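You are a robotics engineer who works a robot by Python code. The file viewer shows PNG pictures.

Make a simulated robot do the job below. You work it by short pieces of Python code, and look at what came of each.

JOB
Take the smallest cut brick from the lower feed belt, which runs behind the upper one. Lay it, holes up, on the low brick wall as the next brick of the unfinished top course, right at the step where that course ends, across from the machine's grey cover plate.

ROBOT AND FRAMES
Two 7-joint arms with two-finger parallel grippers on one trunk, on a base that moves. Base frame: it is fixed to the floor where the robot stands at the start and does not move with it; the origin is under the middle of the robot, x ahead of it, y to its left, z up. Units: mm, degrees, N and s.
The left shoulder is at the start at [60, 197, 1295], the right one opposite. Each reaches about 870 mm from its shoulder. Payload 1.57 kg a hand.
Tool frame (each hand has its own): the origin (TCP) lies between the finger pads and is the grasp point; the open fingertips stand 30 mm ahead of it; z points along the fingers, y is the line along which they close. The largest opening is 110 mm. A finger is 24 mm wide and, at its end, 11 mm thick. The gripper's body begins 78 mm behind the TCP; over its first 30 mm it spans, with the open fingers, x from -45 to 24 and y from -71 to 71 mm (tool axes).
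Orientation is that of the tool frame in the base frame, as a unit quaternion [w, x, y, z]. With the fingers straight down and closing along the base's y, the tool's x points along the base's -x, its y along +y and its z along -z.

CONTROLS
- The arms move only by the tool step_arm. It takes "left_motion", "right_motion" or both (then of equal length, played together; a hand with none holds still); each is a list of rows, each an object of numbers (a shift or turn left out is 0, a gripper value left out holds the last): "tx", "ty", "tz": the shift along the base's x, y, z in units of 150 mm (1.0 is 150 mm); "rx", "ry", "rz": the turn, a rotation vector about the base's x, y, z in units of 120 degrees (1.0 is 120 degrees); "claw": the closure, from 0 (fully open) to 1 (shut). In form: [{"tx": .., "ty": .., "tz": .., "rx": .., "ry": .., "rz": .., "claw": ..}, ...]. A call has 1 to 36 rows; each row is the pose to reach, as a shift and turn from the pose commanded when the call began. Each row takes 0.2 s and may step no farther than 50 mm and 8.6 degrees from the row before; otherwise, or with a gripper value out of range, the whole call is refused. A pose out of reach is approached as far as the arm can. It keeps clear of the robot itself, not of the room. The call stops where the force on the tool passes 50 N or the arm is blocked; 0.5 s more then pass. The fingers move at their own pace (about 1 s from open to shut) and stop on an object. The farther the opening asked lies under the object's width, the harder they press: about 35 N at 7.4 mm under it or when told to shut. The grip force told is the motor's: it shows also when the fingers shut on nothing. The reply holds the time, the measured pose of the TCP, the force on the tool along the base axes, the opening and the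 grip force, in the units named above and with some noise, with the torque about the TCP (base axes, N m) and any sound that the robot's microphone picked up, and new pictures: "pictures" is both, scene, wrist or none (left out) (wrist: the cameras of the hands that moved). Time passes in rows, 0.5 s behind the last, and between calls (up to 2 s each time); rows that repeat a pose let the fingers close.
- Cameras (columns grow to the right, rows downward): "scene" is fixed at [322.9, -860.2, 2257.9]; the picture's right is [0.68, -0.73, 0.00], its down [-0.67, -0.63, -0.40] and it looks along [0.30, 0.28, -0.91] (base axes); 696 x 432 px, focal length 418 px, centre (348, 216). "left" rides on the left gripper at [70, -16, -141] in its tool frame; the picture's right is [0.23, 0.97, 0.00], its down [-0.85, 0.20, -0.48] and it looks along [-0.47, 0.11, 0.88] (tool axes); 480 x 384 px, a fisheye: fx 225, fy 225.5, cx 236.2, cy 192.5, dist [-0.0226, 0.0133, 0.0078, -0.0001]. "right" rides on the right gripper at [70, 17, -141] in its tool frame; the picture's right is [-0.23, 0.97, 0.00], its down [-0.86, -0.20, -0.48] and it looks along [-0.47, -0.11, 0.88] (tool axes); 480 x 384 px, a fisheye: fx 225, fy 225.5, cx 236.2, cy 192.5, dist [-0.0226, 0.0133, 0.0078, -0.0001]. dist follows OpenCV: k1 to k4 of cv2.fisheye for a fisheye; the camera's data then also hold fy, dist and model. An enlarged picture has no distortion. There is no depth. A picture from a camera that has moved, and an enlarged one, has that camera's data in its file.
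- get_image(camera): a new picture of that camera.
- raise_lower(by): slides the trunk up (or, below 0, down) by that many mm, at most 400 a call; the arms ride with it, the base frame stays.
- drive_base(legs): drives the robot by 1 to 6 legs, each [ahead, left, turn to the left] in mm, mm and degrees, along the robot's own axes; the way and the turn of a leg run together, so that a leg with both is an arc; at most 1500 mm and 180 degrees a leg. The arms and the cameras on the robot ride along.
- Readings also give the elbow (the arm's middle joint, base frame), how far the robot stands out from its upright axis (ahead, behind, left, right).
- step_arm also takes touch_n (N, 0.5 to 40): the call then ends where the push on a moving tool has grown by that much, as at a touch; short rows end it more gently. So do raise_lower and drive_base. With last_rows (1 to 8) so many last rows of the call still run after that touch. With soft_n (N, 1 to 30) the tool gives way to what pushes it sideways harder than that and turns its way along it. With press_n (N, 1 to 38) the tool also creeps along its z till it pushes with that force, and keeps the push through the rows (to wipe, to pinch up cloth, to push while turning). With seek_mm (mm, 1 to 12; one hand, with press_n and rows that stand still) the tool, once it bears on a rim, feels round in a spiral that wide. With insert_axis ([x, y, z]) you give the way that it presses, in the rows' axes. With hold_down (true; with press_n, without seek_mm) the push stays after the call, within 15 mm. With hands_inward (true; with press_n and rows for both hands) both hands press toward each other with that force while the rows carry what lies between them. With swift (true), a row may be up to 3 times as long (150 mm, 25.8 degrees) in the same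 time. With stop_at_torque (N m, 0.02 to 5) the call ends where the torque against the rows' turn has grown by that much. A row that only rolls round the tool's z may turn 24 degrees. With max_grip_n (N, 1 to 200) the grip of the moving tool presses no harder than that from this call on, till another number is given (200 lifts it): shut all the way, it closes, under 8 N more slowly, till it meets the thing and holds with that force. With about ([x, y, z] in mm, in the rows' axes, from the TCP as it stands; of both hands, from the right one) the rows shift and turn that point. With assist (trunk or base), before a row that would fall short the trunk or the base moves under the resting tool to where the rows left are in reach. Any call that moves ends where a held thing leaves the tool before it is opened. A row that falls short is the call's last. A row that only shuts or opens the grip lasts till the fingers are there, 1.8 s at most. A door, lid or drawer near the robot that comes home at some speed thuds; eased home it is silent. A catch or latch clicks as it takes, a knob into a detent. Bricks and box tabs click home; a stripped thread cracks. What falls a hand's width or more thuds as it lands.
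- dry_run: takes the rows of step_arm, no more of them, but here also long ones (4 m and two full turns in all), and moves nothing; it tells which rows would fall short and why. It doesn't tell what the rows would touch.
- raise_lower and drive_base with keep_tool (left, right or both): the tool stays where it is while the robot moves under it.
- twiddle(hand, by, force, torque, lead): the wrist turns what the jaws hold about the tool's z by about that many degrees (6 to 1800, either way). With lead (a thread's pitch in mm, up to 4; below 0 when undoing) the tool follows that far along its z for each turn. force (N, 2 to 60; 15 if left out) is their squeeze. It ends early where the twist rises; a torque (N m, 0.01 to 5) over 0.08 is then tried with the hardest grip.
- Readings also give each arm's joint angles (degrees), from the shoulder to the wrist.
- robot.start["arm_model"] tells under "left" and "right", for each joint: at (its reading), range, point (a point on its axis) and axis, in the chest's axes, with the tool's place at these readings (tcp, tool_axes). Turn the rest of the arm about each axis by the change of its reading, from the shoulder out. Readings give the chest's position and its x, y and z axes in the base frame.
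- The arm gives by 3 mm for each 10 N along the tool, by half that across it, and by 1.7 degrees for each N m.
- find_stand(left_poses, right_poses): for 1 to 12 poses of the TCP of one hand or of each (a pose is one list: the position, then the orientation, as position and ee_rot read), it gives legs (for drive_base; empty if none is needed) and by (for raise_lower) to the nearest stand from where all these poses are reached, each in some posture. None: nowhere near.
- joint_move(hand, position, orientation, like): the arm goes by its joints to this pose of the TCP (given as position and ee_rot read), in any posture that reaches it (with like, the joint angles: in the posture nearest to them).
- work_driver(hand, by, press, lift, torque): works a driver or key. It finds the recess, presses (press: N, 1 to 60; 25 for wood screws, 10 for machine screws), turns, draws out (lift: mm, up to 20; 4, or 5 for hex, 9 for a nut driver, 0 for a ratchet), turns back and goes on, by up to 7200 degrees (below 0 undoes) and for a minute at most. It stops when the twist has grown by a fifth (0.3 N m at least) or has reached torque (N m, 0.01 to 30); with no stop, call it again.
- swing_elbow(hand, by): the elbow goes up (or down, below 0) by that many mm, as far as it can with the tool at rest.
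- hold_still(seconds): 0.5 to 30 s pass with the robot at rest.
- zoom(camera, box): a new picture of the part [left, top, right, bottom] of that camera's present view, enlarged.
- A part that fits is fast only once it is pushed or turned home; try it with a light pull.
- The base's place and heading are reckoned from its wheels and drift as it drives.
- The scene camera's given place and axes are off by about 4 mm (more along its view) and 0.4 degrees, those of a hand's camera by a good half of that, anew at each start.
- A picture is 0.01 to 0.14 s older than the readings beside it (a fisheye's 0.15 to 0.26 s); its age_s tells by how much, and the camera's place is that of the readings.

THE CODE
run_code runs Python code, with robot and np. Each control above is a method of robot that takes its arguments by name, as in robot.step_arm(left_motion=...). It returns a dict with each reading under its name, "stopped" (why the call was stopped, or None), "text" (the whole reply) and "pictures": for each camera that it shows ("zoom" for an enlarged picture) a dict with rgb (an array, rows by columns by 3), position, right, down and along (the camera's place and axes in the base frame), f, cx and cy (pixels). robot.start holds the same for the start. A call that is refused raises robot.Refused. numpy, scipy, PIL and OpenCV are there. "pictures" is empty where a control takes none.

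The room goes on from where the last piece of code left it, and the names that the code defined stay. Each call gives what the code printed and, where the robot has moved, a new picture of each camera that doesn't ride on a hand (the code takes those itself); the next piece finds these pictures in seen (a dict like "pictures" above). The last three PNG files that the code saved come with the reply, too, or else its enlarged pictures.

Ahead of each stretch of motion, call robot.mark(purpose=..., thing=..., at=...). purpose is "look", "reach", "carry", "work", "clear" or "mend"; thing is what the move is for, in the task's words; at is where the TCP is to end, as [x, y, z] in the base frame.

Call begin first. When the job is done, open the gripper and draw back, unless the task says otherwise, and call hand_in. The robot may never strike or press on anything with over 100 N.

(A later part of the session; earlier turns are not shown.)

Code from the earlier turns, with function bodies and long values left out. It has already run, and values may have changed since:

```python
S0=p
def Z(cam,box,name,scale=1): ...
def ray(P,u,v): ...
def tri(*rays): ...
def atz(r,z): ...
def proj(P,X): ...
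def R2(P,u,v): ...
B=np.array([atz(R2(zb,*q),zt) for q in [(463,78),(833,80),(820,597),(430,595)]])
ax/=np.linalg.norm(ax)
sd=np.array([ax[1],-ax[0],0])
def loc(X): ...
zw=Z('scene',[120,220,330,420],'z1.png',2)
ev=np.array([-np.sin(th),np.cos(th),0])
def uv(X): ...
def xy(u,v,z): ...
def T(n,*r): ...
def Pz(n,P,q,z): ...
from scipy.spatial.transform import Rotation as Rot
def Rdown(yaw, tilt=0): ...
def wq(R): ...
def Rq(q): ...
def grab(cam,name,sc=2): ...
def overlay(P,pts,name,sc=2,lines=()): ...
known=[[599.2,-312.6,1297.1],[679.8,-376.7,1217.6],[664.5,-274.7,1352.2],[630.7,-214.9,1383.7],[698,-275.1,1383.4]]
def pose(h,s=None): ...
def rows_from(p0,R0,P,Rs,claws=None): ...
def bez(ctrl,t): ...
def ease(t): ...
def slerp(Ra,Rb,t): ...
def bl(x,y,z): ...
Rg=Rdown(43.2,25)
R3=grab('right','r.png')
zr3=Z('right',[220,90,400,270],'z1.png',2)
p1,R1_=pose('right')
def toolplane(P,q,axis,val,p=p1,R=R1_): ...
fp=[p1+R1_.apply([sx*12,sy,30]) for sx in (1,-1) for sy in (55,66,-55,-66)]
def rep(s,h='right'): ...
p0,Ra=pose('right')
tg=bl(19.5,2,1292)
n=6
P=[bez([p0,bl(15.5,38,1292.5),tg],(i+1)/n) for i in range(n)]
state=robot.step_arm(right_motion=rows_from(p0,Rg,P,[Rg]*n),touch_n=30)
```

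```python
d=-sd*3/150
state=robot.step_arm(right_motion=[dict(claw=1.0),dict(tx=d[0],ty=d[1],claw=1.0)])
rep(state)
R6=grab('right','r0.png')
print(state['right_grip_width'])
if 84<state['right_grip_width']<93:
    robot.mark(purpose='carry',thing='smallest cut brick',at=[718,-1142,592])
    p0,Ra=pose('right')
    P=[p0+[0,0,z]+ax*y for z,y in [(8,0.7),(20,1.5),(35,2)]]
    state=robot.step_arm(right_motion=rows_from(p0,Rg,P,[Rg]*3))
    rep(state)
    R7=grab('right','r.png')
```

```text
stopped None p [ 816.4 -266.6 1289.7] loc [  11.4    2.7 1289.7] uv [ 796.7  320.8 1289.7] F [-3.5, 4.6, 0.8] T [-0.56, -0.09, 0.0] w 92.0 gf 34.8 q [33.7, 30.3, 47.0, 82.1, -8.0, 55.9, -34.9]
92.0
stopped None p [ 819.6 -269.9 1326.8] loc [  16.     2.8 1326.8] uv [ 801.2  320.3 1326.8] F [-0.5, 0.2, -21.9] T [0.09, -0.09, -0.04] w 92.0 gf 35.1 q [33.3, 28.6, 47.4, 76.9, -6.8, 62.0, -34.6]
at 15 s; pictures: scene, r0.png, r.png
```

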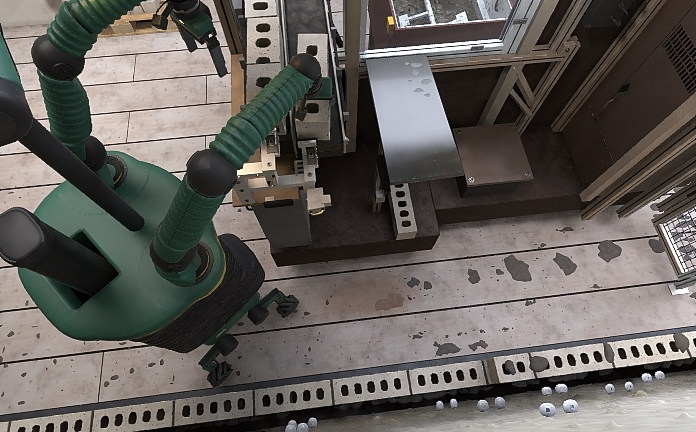

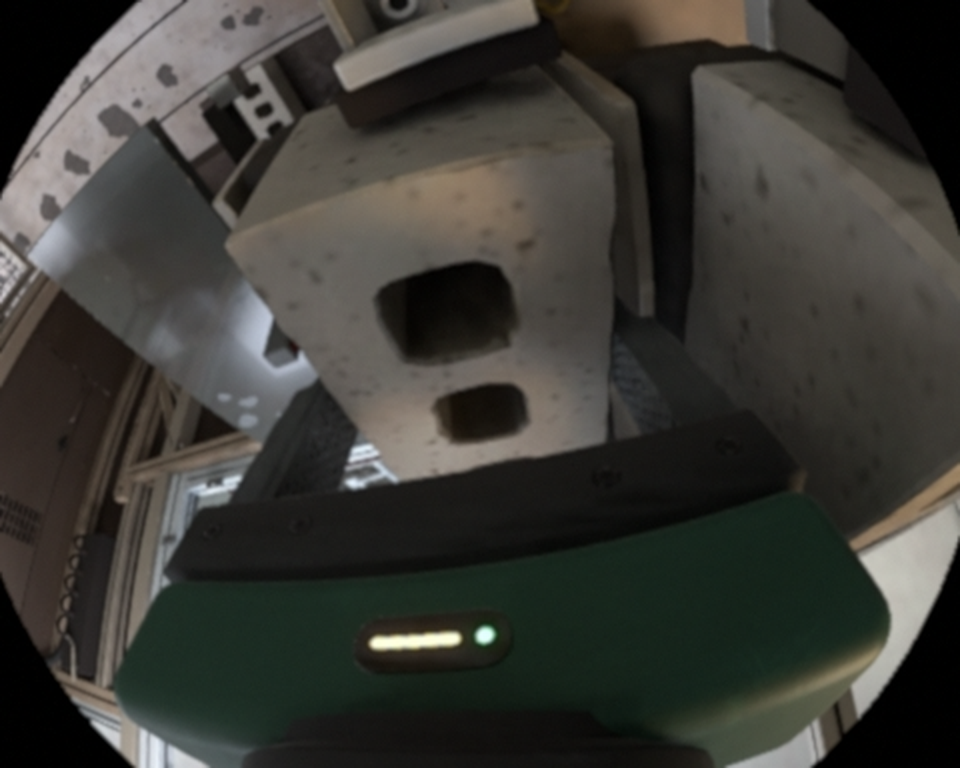

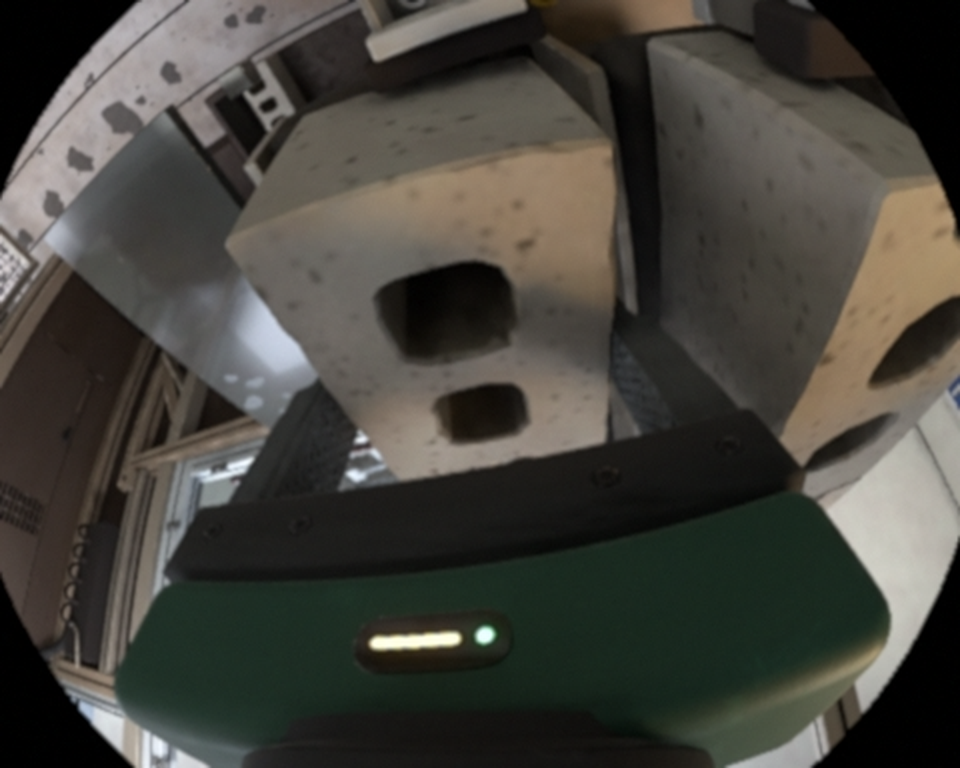

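```python
p0,Ra=pose('right')
bx,by,bh=state['robot x, y, heading']
tg=np.array([bx+420,by-270,1420.])
Rc=Rdown(0,25)
n=16
ctrl=[p0,p0+[0,0,110],p0+[0,0,110]-ev*30,xy(810,140,1420),tg]
P=[bez(ctrl,ease((i+1)/n)) for i in range(n)]
Rs=[slerp(Rg,Rc,ease((i+1-7)/9)) for i in range(n)]
for p in P: print(uv(p))
rows=rows_from(p0,Rg,P,Rs)
dr=robot.dry_run(right_motion=rows)['text'];print(dr)
if 'every row' in dr:
    state=robot.step_arm(right_motion=rows);rep(state)
    R8=grab('right','r.png')
    zs8=Z('scene',[250,10,390,170],'z1.png',2)
    print(state['text'])
```

```text
[ 801.2  320.2 1339.1]
[ 801.2  319.3 1355.1]
[ 801.3  316.9 1372.4]
[ 801.4  311.9 1388.8]
[ 801.4  303.3 1402.9]
[ 801.4  290.3 1413.6]
[ 801.   272.5 1420.8]
[ 799.8  250.4 1424.7]
[ 797.5  225.2 1426. ]
[ 793.6  198.5 1425.5]
[ 787.7  172.6 1424.2]
[ 779.9  149.4 1422.6]
[ 770.5  130.6 1421.3]
[ 760.5  116.8 1420.5]
[ 751.   107.9 1420.1]
[ 743.7  103.  1420. ]
every row is in reach
stopped None p [ 634.9 -399.  1420. ] loc [ -16.2 -220.2 1420. ] uv [ 742.8  102.7 1420. ] F [0.0, -0.9, -21.1] T [0.04, -0.14, -0.02] w 92.0 gf 35.2 q [57.0, -18.4, 30.2, 104.2, 21.1, 69.4, -30.0]
z1.png (432, 696, 3) {'position': array([ 322.9, -860.2, 2257.9]), 'right': array([ 0.7, -0.7,  0. ]), 'down': array([-0.7, -0.6, -0.4]), 'along': array([ 0.3,  0.3, -0.9]), 'f': 1128.1, 'cx': 423.6, 'cy': 556.2, 'age_s': 0.025}
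time_s: 19.6
left_position: [661.7, -54.9, 1460.3]
left_ee_rot: [-0.002, 0.0, 1.0, 0.003]
left_contact_force: [-0.5, -0.2, 0.2]
left_wrist_torque: [-0.01, 0.0, 0.01]
left_grip_width: 109.8
left_gripper_force: 0.1
left_joint angles: [-16.1, 14.8, 2.7, 58.9, -0.8, 106.3, 18.4]
left_elbow: [383.7, 36.9, 1584.4]
right_position: [634.9, -399.0, 1420.0]
right_ee_rot: [0.217, -0.001, 0.976, -0.003]
right_contact_force: [0.0, -0.9, -21.1]
right_wrist_torque: [0.04, -0.14, -0.02]
right_grip_width: 92.0
right_gripper_force: 35.2
right_joint angles: [57.0, -18.4, 30.2, 104.2, 21.1, 69.4, -30.0]
right_elbow: [248.8, -259.7, 1599.6]
right joints allow a turn about the tool's z of: [200.0, -150.0]
trunk travel left (down, up): [-790.0, 200.0]
robot x, y, heading: [215.8, -129.3, 0.2]
stands out: [494.0, 331.0, 307.0, 335.0]
chest position: [219.4, -129.9, 1293.3]
chest axes: [[1.0, 0.0003, -0.0037], [-0.0003, 1.0, 0.0021], [0.0037, -0.0021, 1.0]]
at 20 s; pictures: scene, r.png, z1.png
```

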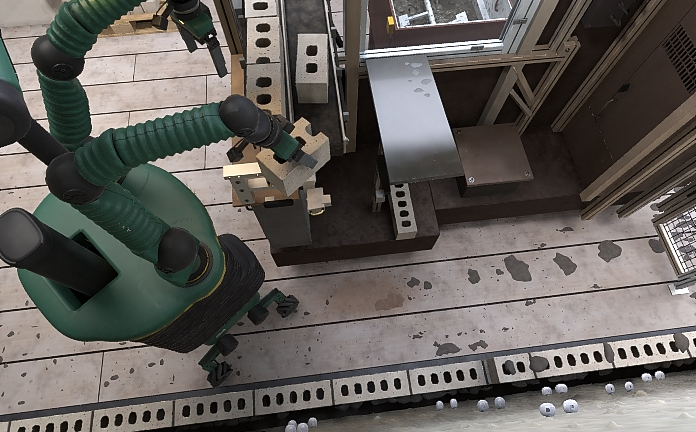

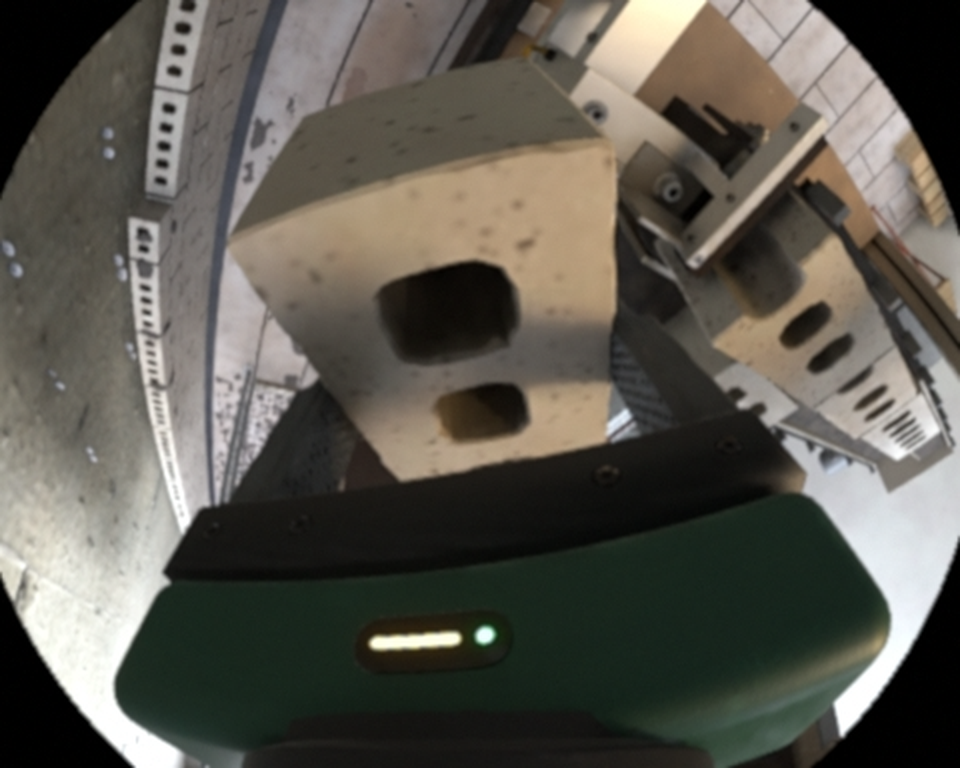

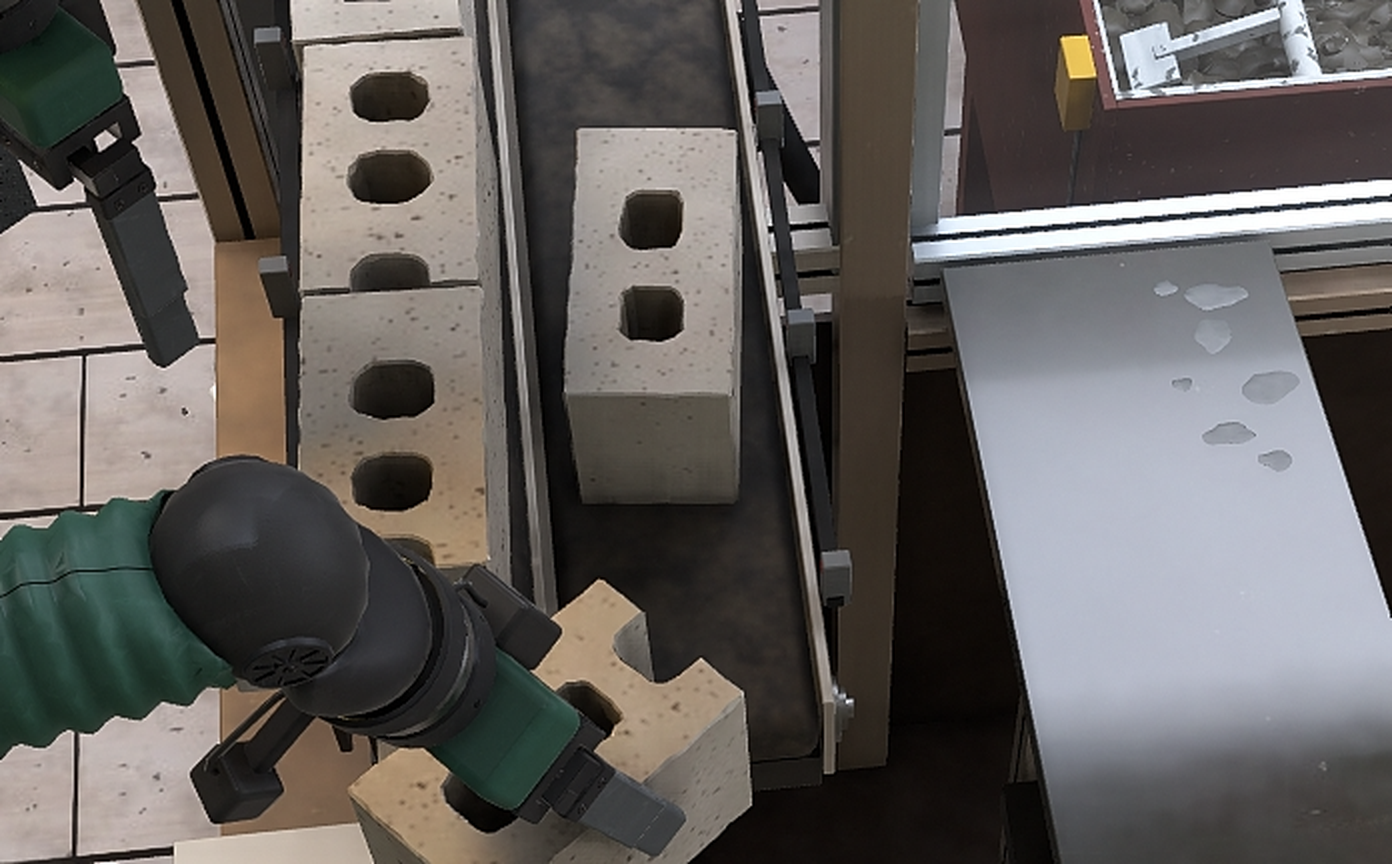

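```python
bx,by,bh=state['robot x, y, heading']
D=xy(200,-65,0)-[bx,by,0];turn=-40-bh
w=Rot.from_euler('z',-(bh+turn/2),degrees=True).apply(D)/np.sinc(turn/360)
print(w,turn)
state=robot.drive_base(legs=[[float(w[0]),float(w[1]),float(turn)]])
print(state['text']);rep(state)
bx,by,bh=state['robot x, y, heading'];print(uv([bx,by,0]),bh)
R9=grab('right','r.png');L9=grab('left','l.png')
wl=[(xy(500,-369.5,513),xy(1360,-369.5,513)),(xy(500,-457,513),xy(1360,-457,513)),(xy(1362,-369,611),xy(1362,-457,611))]
overlay(R9,known,'r.png',lines=wl);overlay(L9,known+[[479.2,-230.6,1099.5],[610.8,-450.1,1160.9]],'l.png',lines=wl)
```

```text
[-83.2 -83.4   0. ] -40.2
time_s: 22.5
left_position: [503.1, -396.9, 1460.1]
left_ee_rot: [-0.002, 0.326, 0.945, 0.002]
left_contact_force: [0.2, 0.2, -0.2]
left_wrist_torque: [0.0, 0.01, 0.0]
left_grip_width: 109.8
left_gripper_force: 0.1
left_joint angles: [-16.1, 14.9, 2.7, 58.9, -0.8, 106.3, 18.5]
left_elbow: [343.5, -151.8, 1587.1]
right_position: [273.0, -652.0, 1419.7]
right_ee_rot: [0.201, 0.317, 0.924, -0.069]
right_contact_force: [-1.8, 0.1, -22.2]
right_wrist_torque: [-0.08, -0.11, 0.03]
right_grip_width: 92.0
right_gripper_force: 35.2
right_joint angles: [57.1, -17.9, 30.3, 103.9, 20.9, 69.8, -29.7]
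right_elbow: [56.0, -306.9, 1601.0]
trunk travel left (down, up): [-790.0, 200.0]
robot x, y, heading: [107.8, -176.7, -37.9]
stands out: [494.0, 327.0, 302.0, 336.0]
chest position: [110.5, -181.9, 1293.4]
chest axes: [[0.7882, -0.6155, -0.0036], [0.6155, 0.7882, 0.0024], [0.0013, -0.0041, 1.0]]
stopped None p [ 273.  -652.  1419.7] loc [ -79.4 -657.3 1419.7] uv [ 628.3 -323.8 1419.7] F [-1.8, 0.1, -22.2] T [-0.08, -0.11, 0.03] w 92.0 gf 35.2 q [57.1, -17.9, 30.3, 103.9, 20.9, 69.8, -29.7]
[196.2 -66.    0. ] -37.9
at 22 s; pictures: scene, r.png, l.png
```

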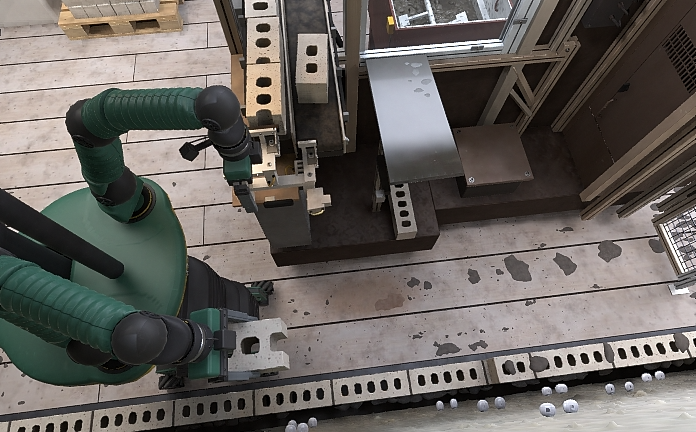

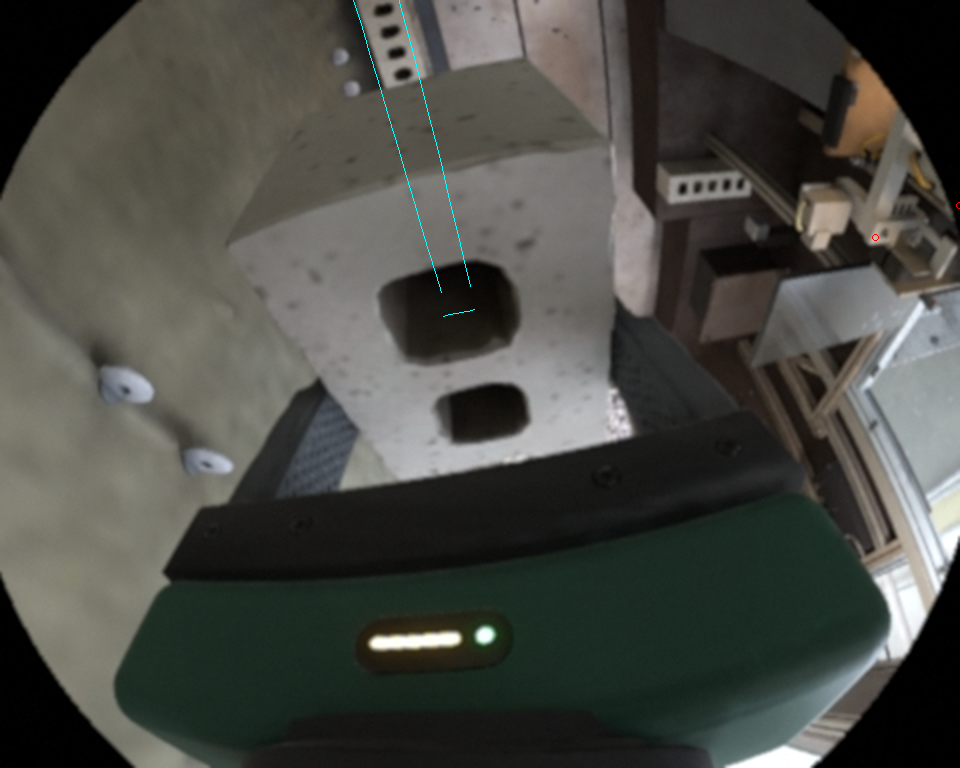

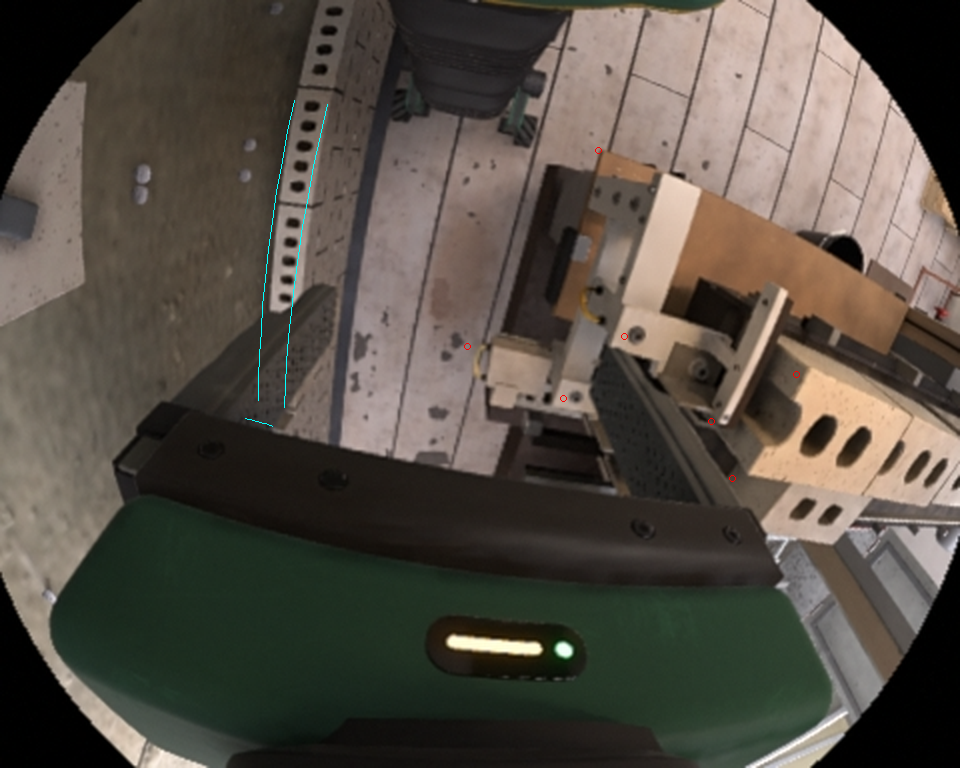

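```python
from scipy.optimize import least_squares
def w2o(X,t): # world (start map) -> odometry frame
    return Rot.from_euler('z',t[2],degrees=True).apply(np.array(X,float))+[t[0],t[1],0]
def o2w(X,t): return Rot.from_euler('z',-t[2],degrees=True).apply(np.array(X,float)-[t[0],t[1],0])
obs=[(L9,known[0],(637,334)),(L9,known[1],(576,396)),(L9,known[2],(724,418)),(L9,[479.2,-230.6,1099.5],(603,151)),(L9,xy(744,-369.6,513),(320,205)),(L9,xy(743,-457,513),(279,202)),(L9,xy(602.2,-504.5,632.9),(250,146)),(R9,xy(602.2,-504.5,632.9),(340,57)),(R9,known[1],(886,232))]
def fit(obs,t0=(0,0,0)):
    f=lambda t: np.concatenate([proj(P,w2o(X,t))*2-np.array(q) for P,X,q in obs])
    s=least_squares(f,t0);print(s.x,s.fun);return s.x
tf=fit(obs)
print('robot true',uv(o2w([bx,by,0],tf)),bh-tf[2])
def rayw(P,u,v,t):
    o,d=R2(P,u,v);return o2w(o,t),Rot.from_euler('z',-t[2],degrees=True).apply(d)
T('cover corner',R2(S0,780,363),rayw(R9,783,281,tf))
T('cover corner2',R2(S0,928,347),rayw(R9,754,365,tf))
zr9=Z('right',[340,10,470,150],'z1.png',2)
pr,Rr=pose('right');pL,RL=pose('left')
Hd=Rot.from_euler('z',bh,degrees=True)
def rel(a,l,z): return Hd.apply([a,l,0])+[bx,by,z]
tL=rel(480,25,1293-443); tR=rel(500,-275,1293-165)
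n=22
PL=[bez([pL,rel(450,20,1330),rel(470,20,1050),tL],ease((i+1)/n)) for i in range(n)]
PR=[pr+(tR-pr)*ease((i+1)/n) for i in range(n)]
rl=rows_from(pL,RL,PL,[RL]*n);rr=rows_from(pr,Rr,PR,[Rr]*n)
print([uv(o2w(p,tf)) for p in PL[::3]],uv(o2w(tR,tf)))
print(robot.dry_run(left_motion=rl,right_motion=rr)['text'])
```

```text
[-7.  -9.7  1.9] [ 0.7  0.8  1.1  1.6  2.3 -1.   0.8 -1.5 -8.6  1.   1.  -0.6 -0.4 -0.6
 -0.7 -0.  -2.2  2.2]
robot true [193.4 -60.7   0. ] -39.83441984437551
cover corner [ 908.5 -504.3 1026.5] uv [1020.   198.  1026.5] [0.1, 0.1]
cover corner2 [1104.4 -662.  1026.8] uv [1271.4  203.2 1026.8] [4.6, 4.6]
z1.png (480, 480, 3) {'position': array([ 185.1, -563.5, 1519.8]), 'right': array([0.8, 0.6, 0.1]), 'down': array([ 0.3, -0.5,  0.8]), 'along': array([ 0.6, -0.6, -0.6]), 'f': 247.7, 'cx': -51.5, 'cy': 531.1, 'age_s': 0.191}
[array([ 640.6,    7. , 1452.2]), array([ 642.1,   -5.8, 1407. ]), array([ 645.9,  -19.8, 1328.3]), array([ 651.9,  -30.2, 1221. ]), array([ 659.1,  -35.3, 1100.4]), array([665.8, -36.2, 987.2]), array([670.7, -35.2, 899.9]), array([673.3, -34.1, 850. ])] [ 694.3 -334.1 1128. ]
every row is in reach
at 22 s; pictures: scene, z1.png
```

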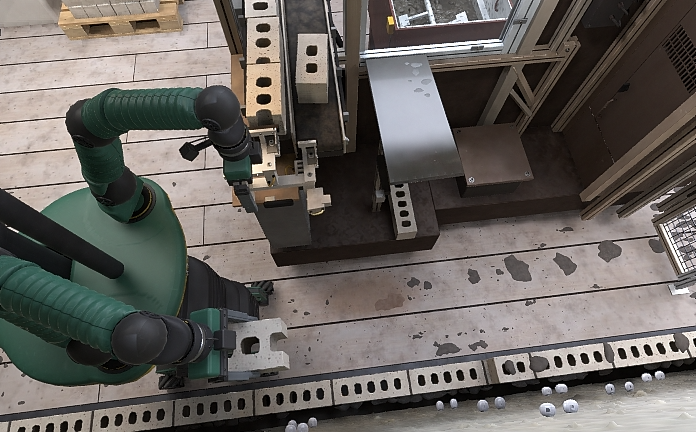

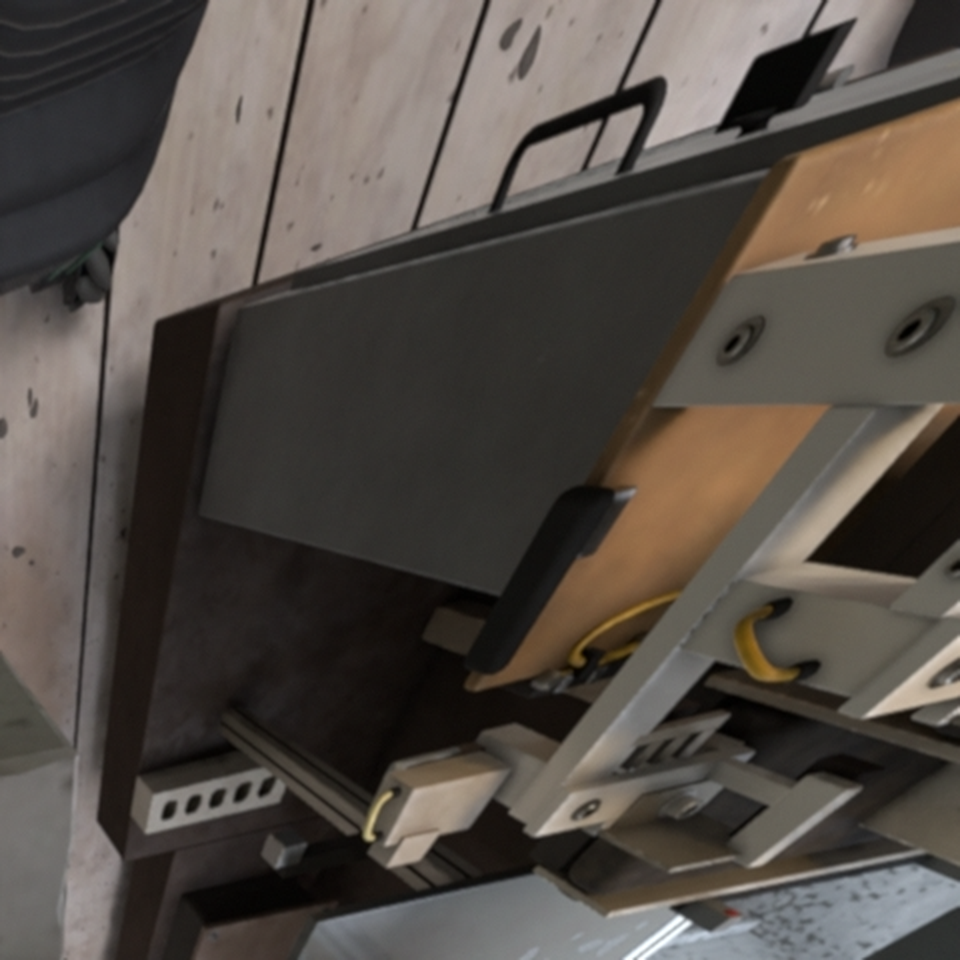

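```python
state=robot.step_arm(left_motion=rl,right_motion=rr);rep(state);rep(state,'left')
eL=uv(o2w(state['left_elbow'],tf));eR=uv(o2w(state['right_elbow'],tf));print(eL,eR)
if state['stopped'] is None and eL[1]<45 and eR[1]>-420:
    state=robot.raise_lower(by=-400);rep(state);rep(state,'left')
    print(uv(o2w(state['left_elbow'],tf)),uv(o2w(state['right_elbow'],tf)))
print(state['text'])
R10=grab('right','r.png');L10=grab('left','l.png')
```

```text
stopped None p [ 333.9 -701.5 1129. ] loc [  -1.6 -646.7 1129. ] uv [ 706.8 -322.5 1129. ] F [-0.2, 0.4, -22.1] T [-0.09, -0.11, -0.02] w 92.0 gf 35.3 q [36.3, 19.1, 26.5, 126.0, -14.3, 12.7, 0.2]
stopped None p [ 500.8 -447.3  851.7] loc [ -72.8 -351.1  851.7] uv [671.2 -20.5 851.7] F [0.5, -0.6, -0.5] T [0.0, -0.03, -0.02] w 109.8 gf 0.1 q [-20.7, 68.6, 1.5, 91.0, -4.1, 20.5, 25.1]
[ 538.8   29.6 1374. ] [ 370.4 -320.9 1577.6]
stopped None p [ 332.8 -699.   729.8] loc [  -4.2 -645.8  729.8] uv [ 704.4 -321.3  729.8] F [-0.3, -1.9, -21.4] T [-0.11, -0.1, 0.02] w 92.0 gf 34.4 q [38.0, 19.4, 28.5, 125.9, -17.3, 12.9, 3.0]
stopped None p [ 502.  -444.8  452.6] loc [ -73.8 -348.5  452.6] uv [670.5 -17.8 452.6] F [-0.5, 0.1, 0.3] T [0.01, 0.0, 0.0] w 109.8 gf 0.0 q [-20.5, 68.5, 1.8, 90.8, -4.7, 20.7, 25.5]
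[539.   30.7 976.9] [ 369.3 -322.8 1177.4]
time_s: 33.6
left_position: [502.0, -444.8, 452.6]
left_ee_rot: [-0.002, 0.326, 0.945, 0.002]
left_contact_force: [-0.5, 0.1, 0.3]
left_wrist_torque: [0.01, 0.0, 0.0]
left_grip_width: 109.8
left_gripper_force: 0.0
left_joint angles: [-20.5, 68.5, 1.8, 90.8, -4.7, 20.7, 25.5]
left_elbow: [436.2, -318.0, 976.9]
right_position: [332.8, -699.0, 729.8]
right_ee_rot: [0.201, 0.317, 0.924, -0.069]
right_contact_force: [-0.3, -1.9, -21.4]
right_wrist_torque: [-0.11, -0.1, 0.02]
right_grip_width: 92.0
right_gripper_force: 34.4
right_joint angles: [38.0, 19.4, 28.5, 125.9, -17.3, 12.9, 3.0]
right_elbow: [84.6, -491.5, 1177.4]
trunk travel left (down, up): [-390.0, 600.0]
robot x, y, heading: [107.9, -176.6, -37.9]
stands out: [529.0, 327.0, 302.0, 336.0]
chest position: [111.1, -181.0, 894.0]
chest axes: [[0.7882, -0.6154, -0.0049], [0.6154, 0.7882, 0.0028], [0.0021, -0.0052, 1.0]]
at 34 s; pictures: scene, r.png, l.png
```

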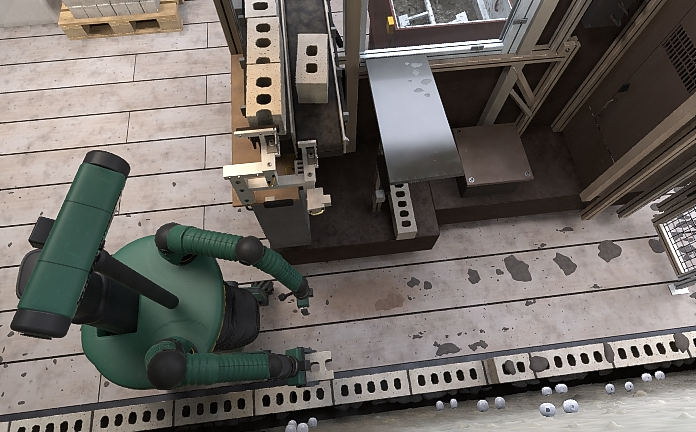

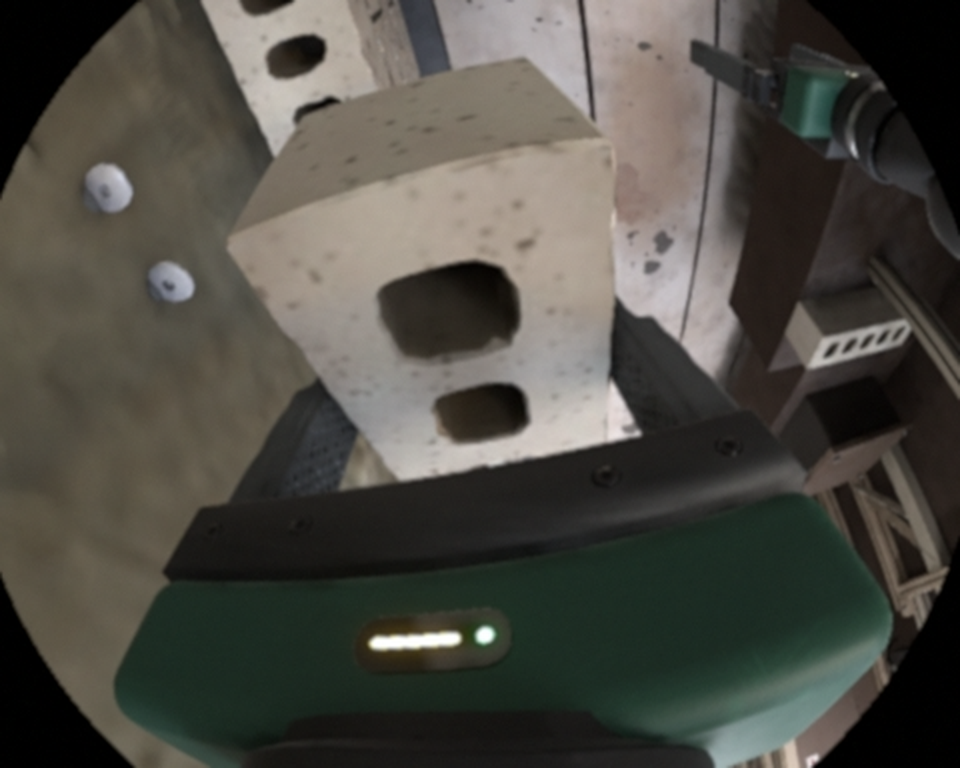

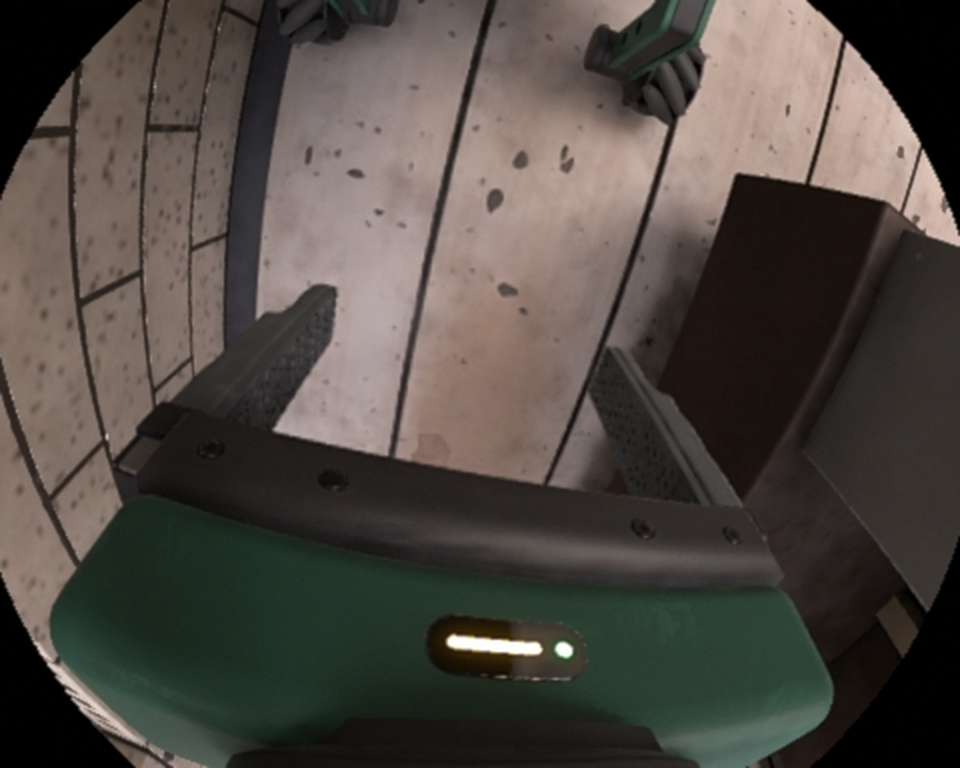

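```python
zh2=Z('scene',[0,135,240,395],'z1.png',2)
S2=seen['scene']
def atv(r,v):
    o,d=r;return o+d*(v-o@ev)/(d@ev)
a=ray(S2,107,158);b=ray(S2,40,328)
for z in range(1200,1600,40):
    A_=uv(atz(a,z));B_=uv(atz(b,z));print(z,A_,B_,(A_+B_)/2)
T('plinth top',R2(zw,893,143),rayw(L10,887,203,tf))
T('plinth foot',R2(zw,922,202),rayw(L10,737,175,tf))
T('cab',R2(zw,1068,104),rayw(L10,803,452,tf))
```

```text
z1.png (432, 696, 3) {'position': array([ 322.9, -860.2, 2257.9]), 'right': array([ 0.7, -0.7,  0. ]), 'down': array([-0.7, -0.6, -0.4]), 'along': array([ 0.3,  0.3, -0.9]), 'f': 694.2, 'cx': 578.2, 'cy': 134.6, 'age_s': 0.018}
1200 [ 172.7  283.9 1200. ] [  63.1 -196.6 1200. ] [ 117.9   43.7 1200. ]
1240 [ 196.4  256.1 1240. ] [  91.  -206.2 1240. ] [ 143.7   25.  1240. ]
1280 [ 220.2  228.4 1280. ] [ 118.9 -215.9 1280. ] [ 169.5    6.2 1280. ]
1320 [ 243.9  200.6 1320. ] [ 146.8 -225.5 1320. ] [ 195.3  -12.5 1320. ]
1360 [ 267.6  172.8 1360. ] [ 174.6 -235.1 1360. ] [ 221.1  -31.2 1360. ]
1400 [ 291.4  145.  1400. ] [ 202.5 -244.7 1400. ] [ 247.   -49.9 1400. ]
1440 [ 315.1  117.2 1440. ] [ 230.4 -254.4 1440. ] [ 272.8  -68.6 1440. ]
1480 [ 338.9   89.4 1480. ] [ 258.3 -264.  1480. ] [ 298.6  -87.3 1480. ]
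1520 [ 362.6   61.6 1520. ] [ 286.2 -273.6 1520. ] [ 324.4 -106.  1520. ]
1560 [ 386.3   33.8 1560. ] [ 314.  -283.2 1560. ] [ 350.2 -124.7 1560. ]
plinth top [ 544.5 -147.8  353.5] uv [512.  236.9 353.5] [2.9, 2.9]
plinth foot [ 543.5 -149.6  137. ] uv [512.4 235.  137. ] [4.6, 4.6]
cab [ 704.4 -266.   372.8] uv [710.5 249.3 372.8] [4.3, 4.3]
at 34 s; pictures: z1.png
```

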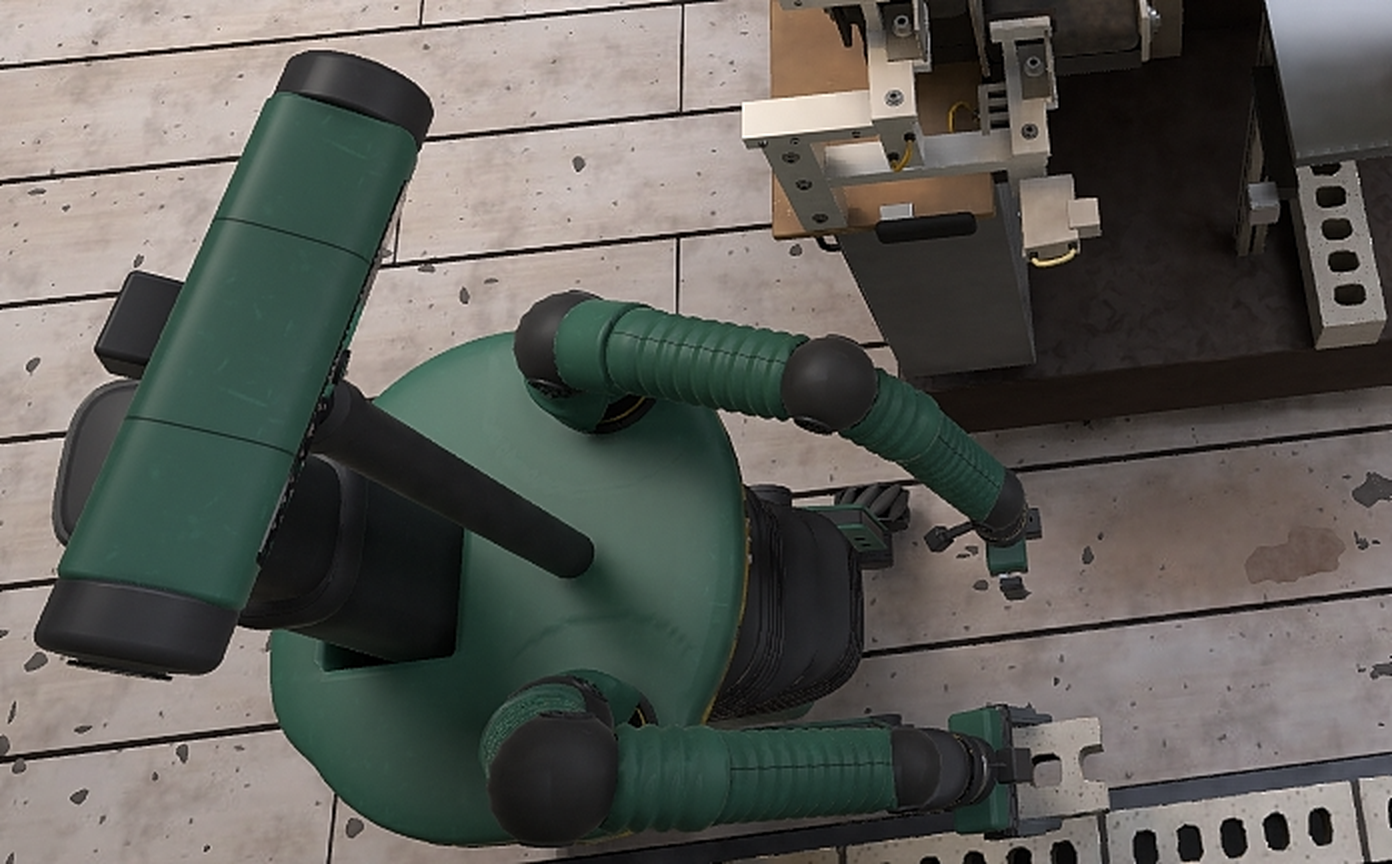

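```python
zl10=Z('left',[60,0,220,170],'z1.png',2)
for q in [(262,300),(275,100)]: print('strip edge',uv(atz(rayw(L10,*q,tf),0)))
for q in [(226,300),(245,100)]: print('wall foot',uv(atz(rayw(L10,*q,tf),0)),uv(atv(rayw(L10,*q,tf),-369.5)))
for z in (745,760,795):
    print(z,uv(atz(R2(zh2,505,333),z)),uv(atz(R2(zh2,480,845),z)),uv(atz(R2(zh2,600,840),z)))
```

```text
z1.png (480, 480, 3) {'position': array([ 435.6, -415.5,  592.6]), 'right': array([0.4, 0.9, 0. ]), 'down': array([ 0.8, -0.4,  0.5]), 'along': array([ 0.4, -0.2, -0.9]), 'f': 231.7, 'cx': 496.7, 'cy': 496.7, 'age_s': 0.173}
strip edge [ 842.1 -306.6    0. ]
strip edge [ 552.5 -323.8    0. ]
wall foot [ 852.5 -370.     0. ] [ 852.1 -369.5    0.8]
wall foot [ 554.4 -370.5    0. ] [ 554.5 -369.5    1.8]
745 [115.3 223.1 745. ] [ 128.5 -334.9  745. ] [ 248.2 -344.6  745. ]
760 [122.1 216.4 760. ] [ 135.1 -336.1  760. ] [ 253.7 -345.7  760. ]
795 [137.9 200.8 795. ] [ 150.7 -338.8  795. ] [ 266.5 -348.1  795. ]
at 34 s; pictures: z1.png
```

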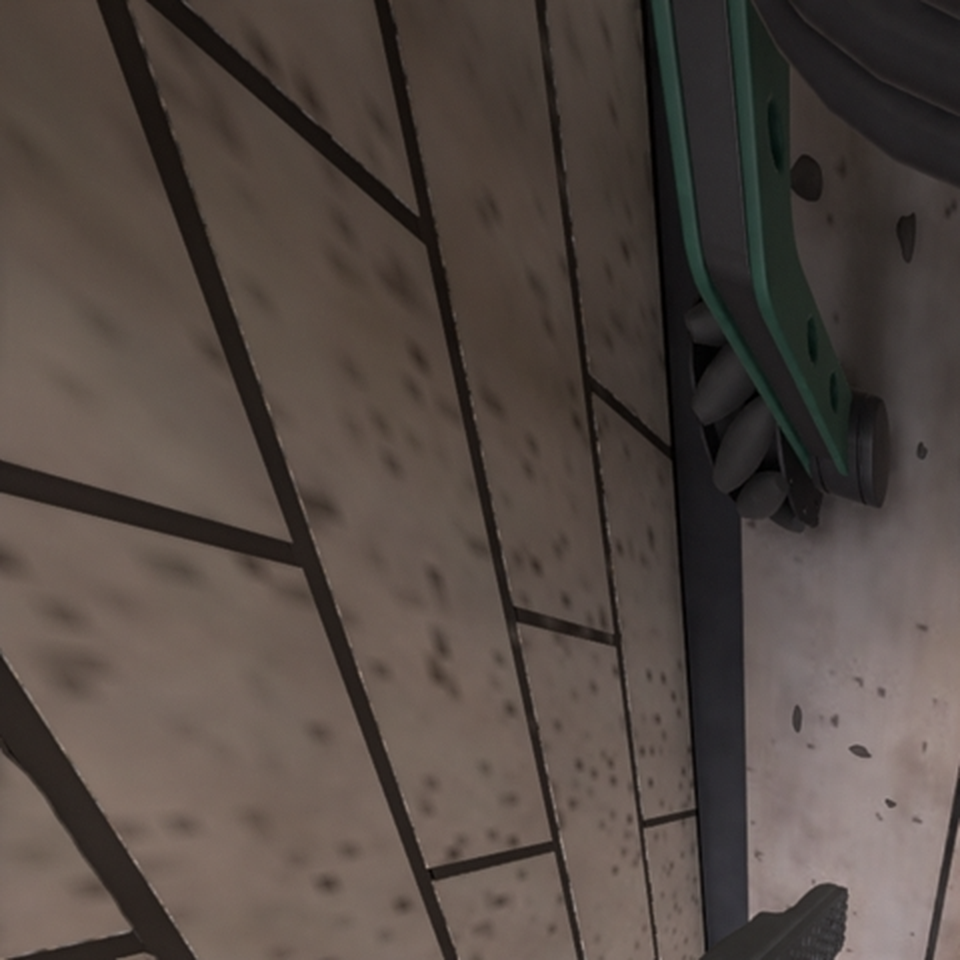

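```python
state=robot.drive_base(legs=[[500,-29,0]])
print(state['text']);rep(state)
bx,by,bh=state['robot x, y, heading'];print(uv(o2w([bx,by,0],tf)),bh-tf[2])
R11=grab('right','r.png');L11=grab('left','l.png')
zs11=Z('scene',[400,320,530,400],'z1.png',2)
```

```text
time_s: 36.6
left_position: [882.8, -780.6, 451.9]
left_ee_rot: [-0.001, 0.327, 0.945, 0.002]
left_contact_force: [0.2, -0.5, 0.5]
left_wrist_torque: [0.02, 0.01, -0.02]
left_grip_width: 109.8
left_gripper_force: 0.1
left_joint angles: [-20.5, 68.5, 1.7, 90.8, -4.7, 20.6, 25.5]
left_elbow: [814.7, -652.3, 974.2]
right_position: [712.3, -1031.6, 729.1]
right_ee_rot: [0.201, 0.318, 0.924, -0.069]
right_contact_force: [-0.4, -0.5, -21.3]
right_wrist_torque: [-0.11, -0.12, -0.01]
right_grip_width: 92.0
right_gripper_force: 34.9
right_joint angles: [38.0, 19.3, 28.4, 126.0, -17.3, 12.9, 3.1]
right_elbow: [462.6, -825.1, 1179.5]
trunk travel left (down, up): [-390.0, 600.0]
robot x, y, heading: [491.5, -512.0, -37.9]
stands out: [529.0, 328.0, 301.0, 336.0]
chest position: [491.8, -515.5, 893.4]
chest axes: [[0.7874, -0.6164, -0.0045], [0.6164, 0.7874, 0.0029], [0.0017, -0.005, 1.0]]
stopped None p [  712.3 -1031.6   729.1] loc [ 498.1 -596.6  729.1] uv [1208.9 -332.   729.1] F [-0.4, -0.5, -21.3] T [-0.11, -0.12, -0.01] w 92.0 gf 34.9 q [38.0, 19.3, 28.4, 126.0, -17.3, 12.9, 3.1]
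[702.2 -87.9   0. ] -39.83441984437551
z1.png (432, 696, 3) {'position': array([ 322.9, -860.2, 2257.9]), 'right': array([ 0.7, -0.7,  0. ]), 'down': array([-0.7, -0.6, -0.4]), 'along': array([ 0.3,  0.3, -0.9]), 'f': 2236.9, 'cx': -278.4, 'cy': -555.0, 'age_s': 0.018}
at 37 s; pictures: scene, r.png, l.png, z1.png
```

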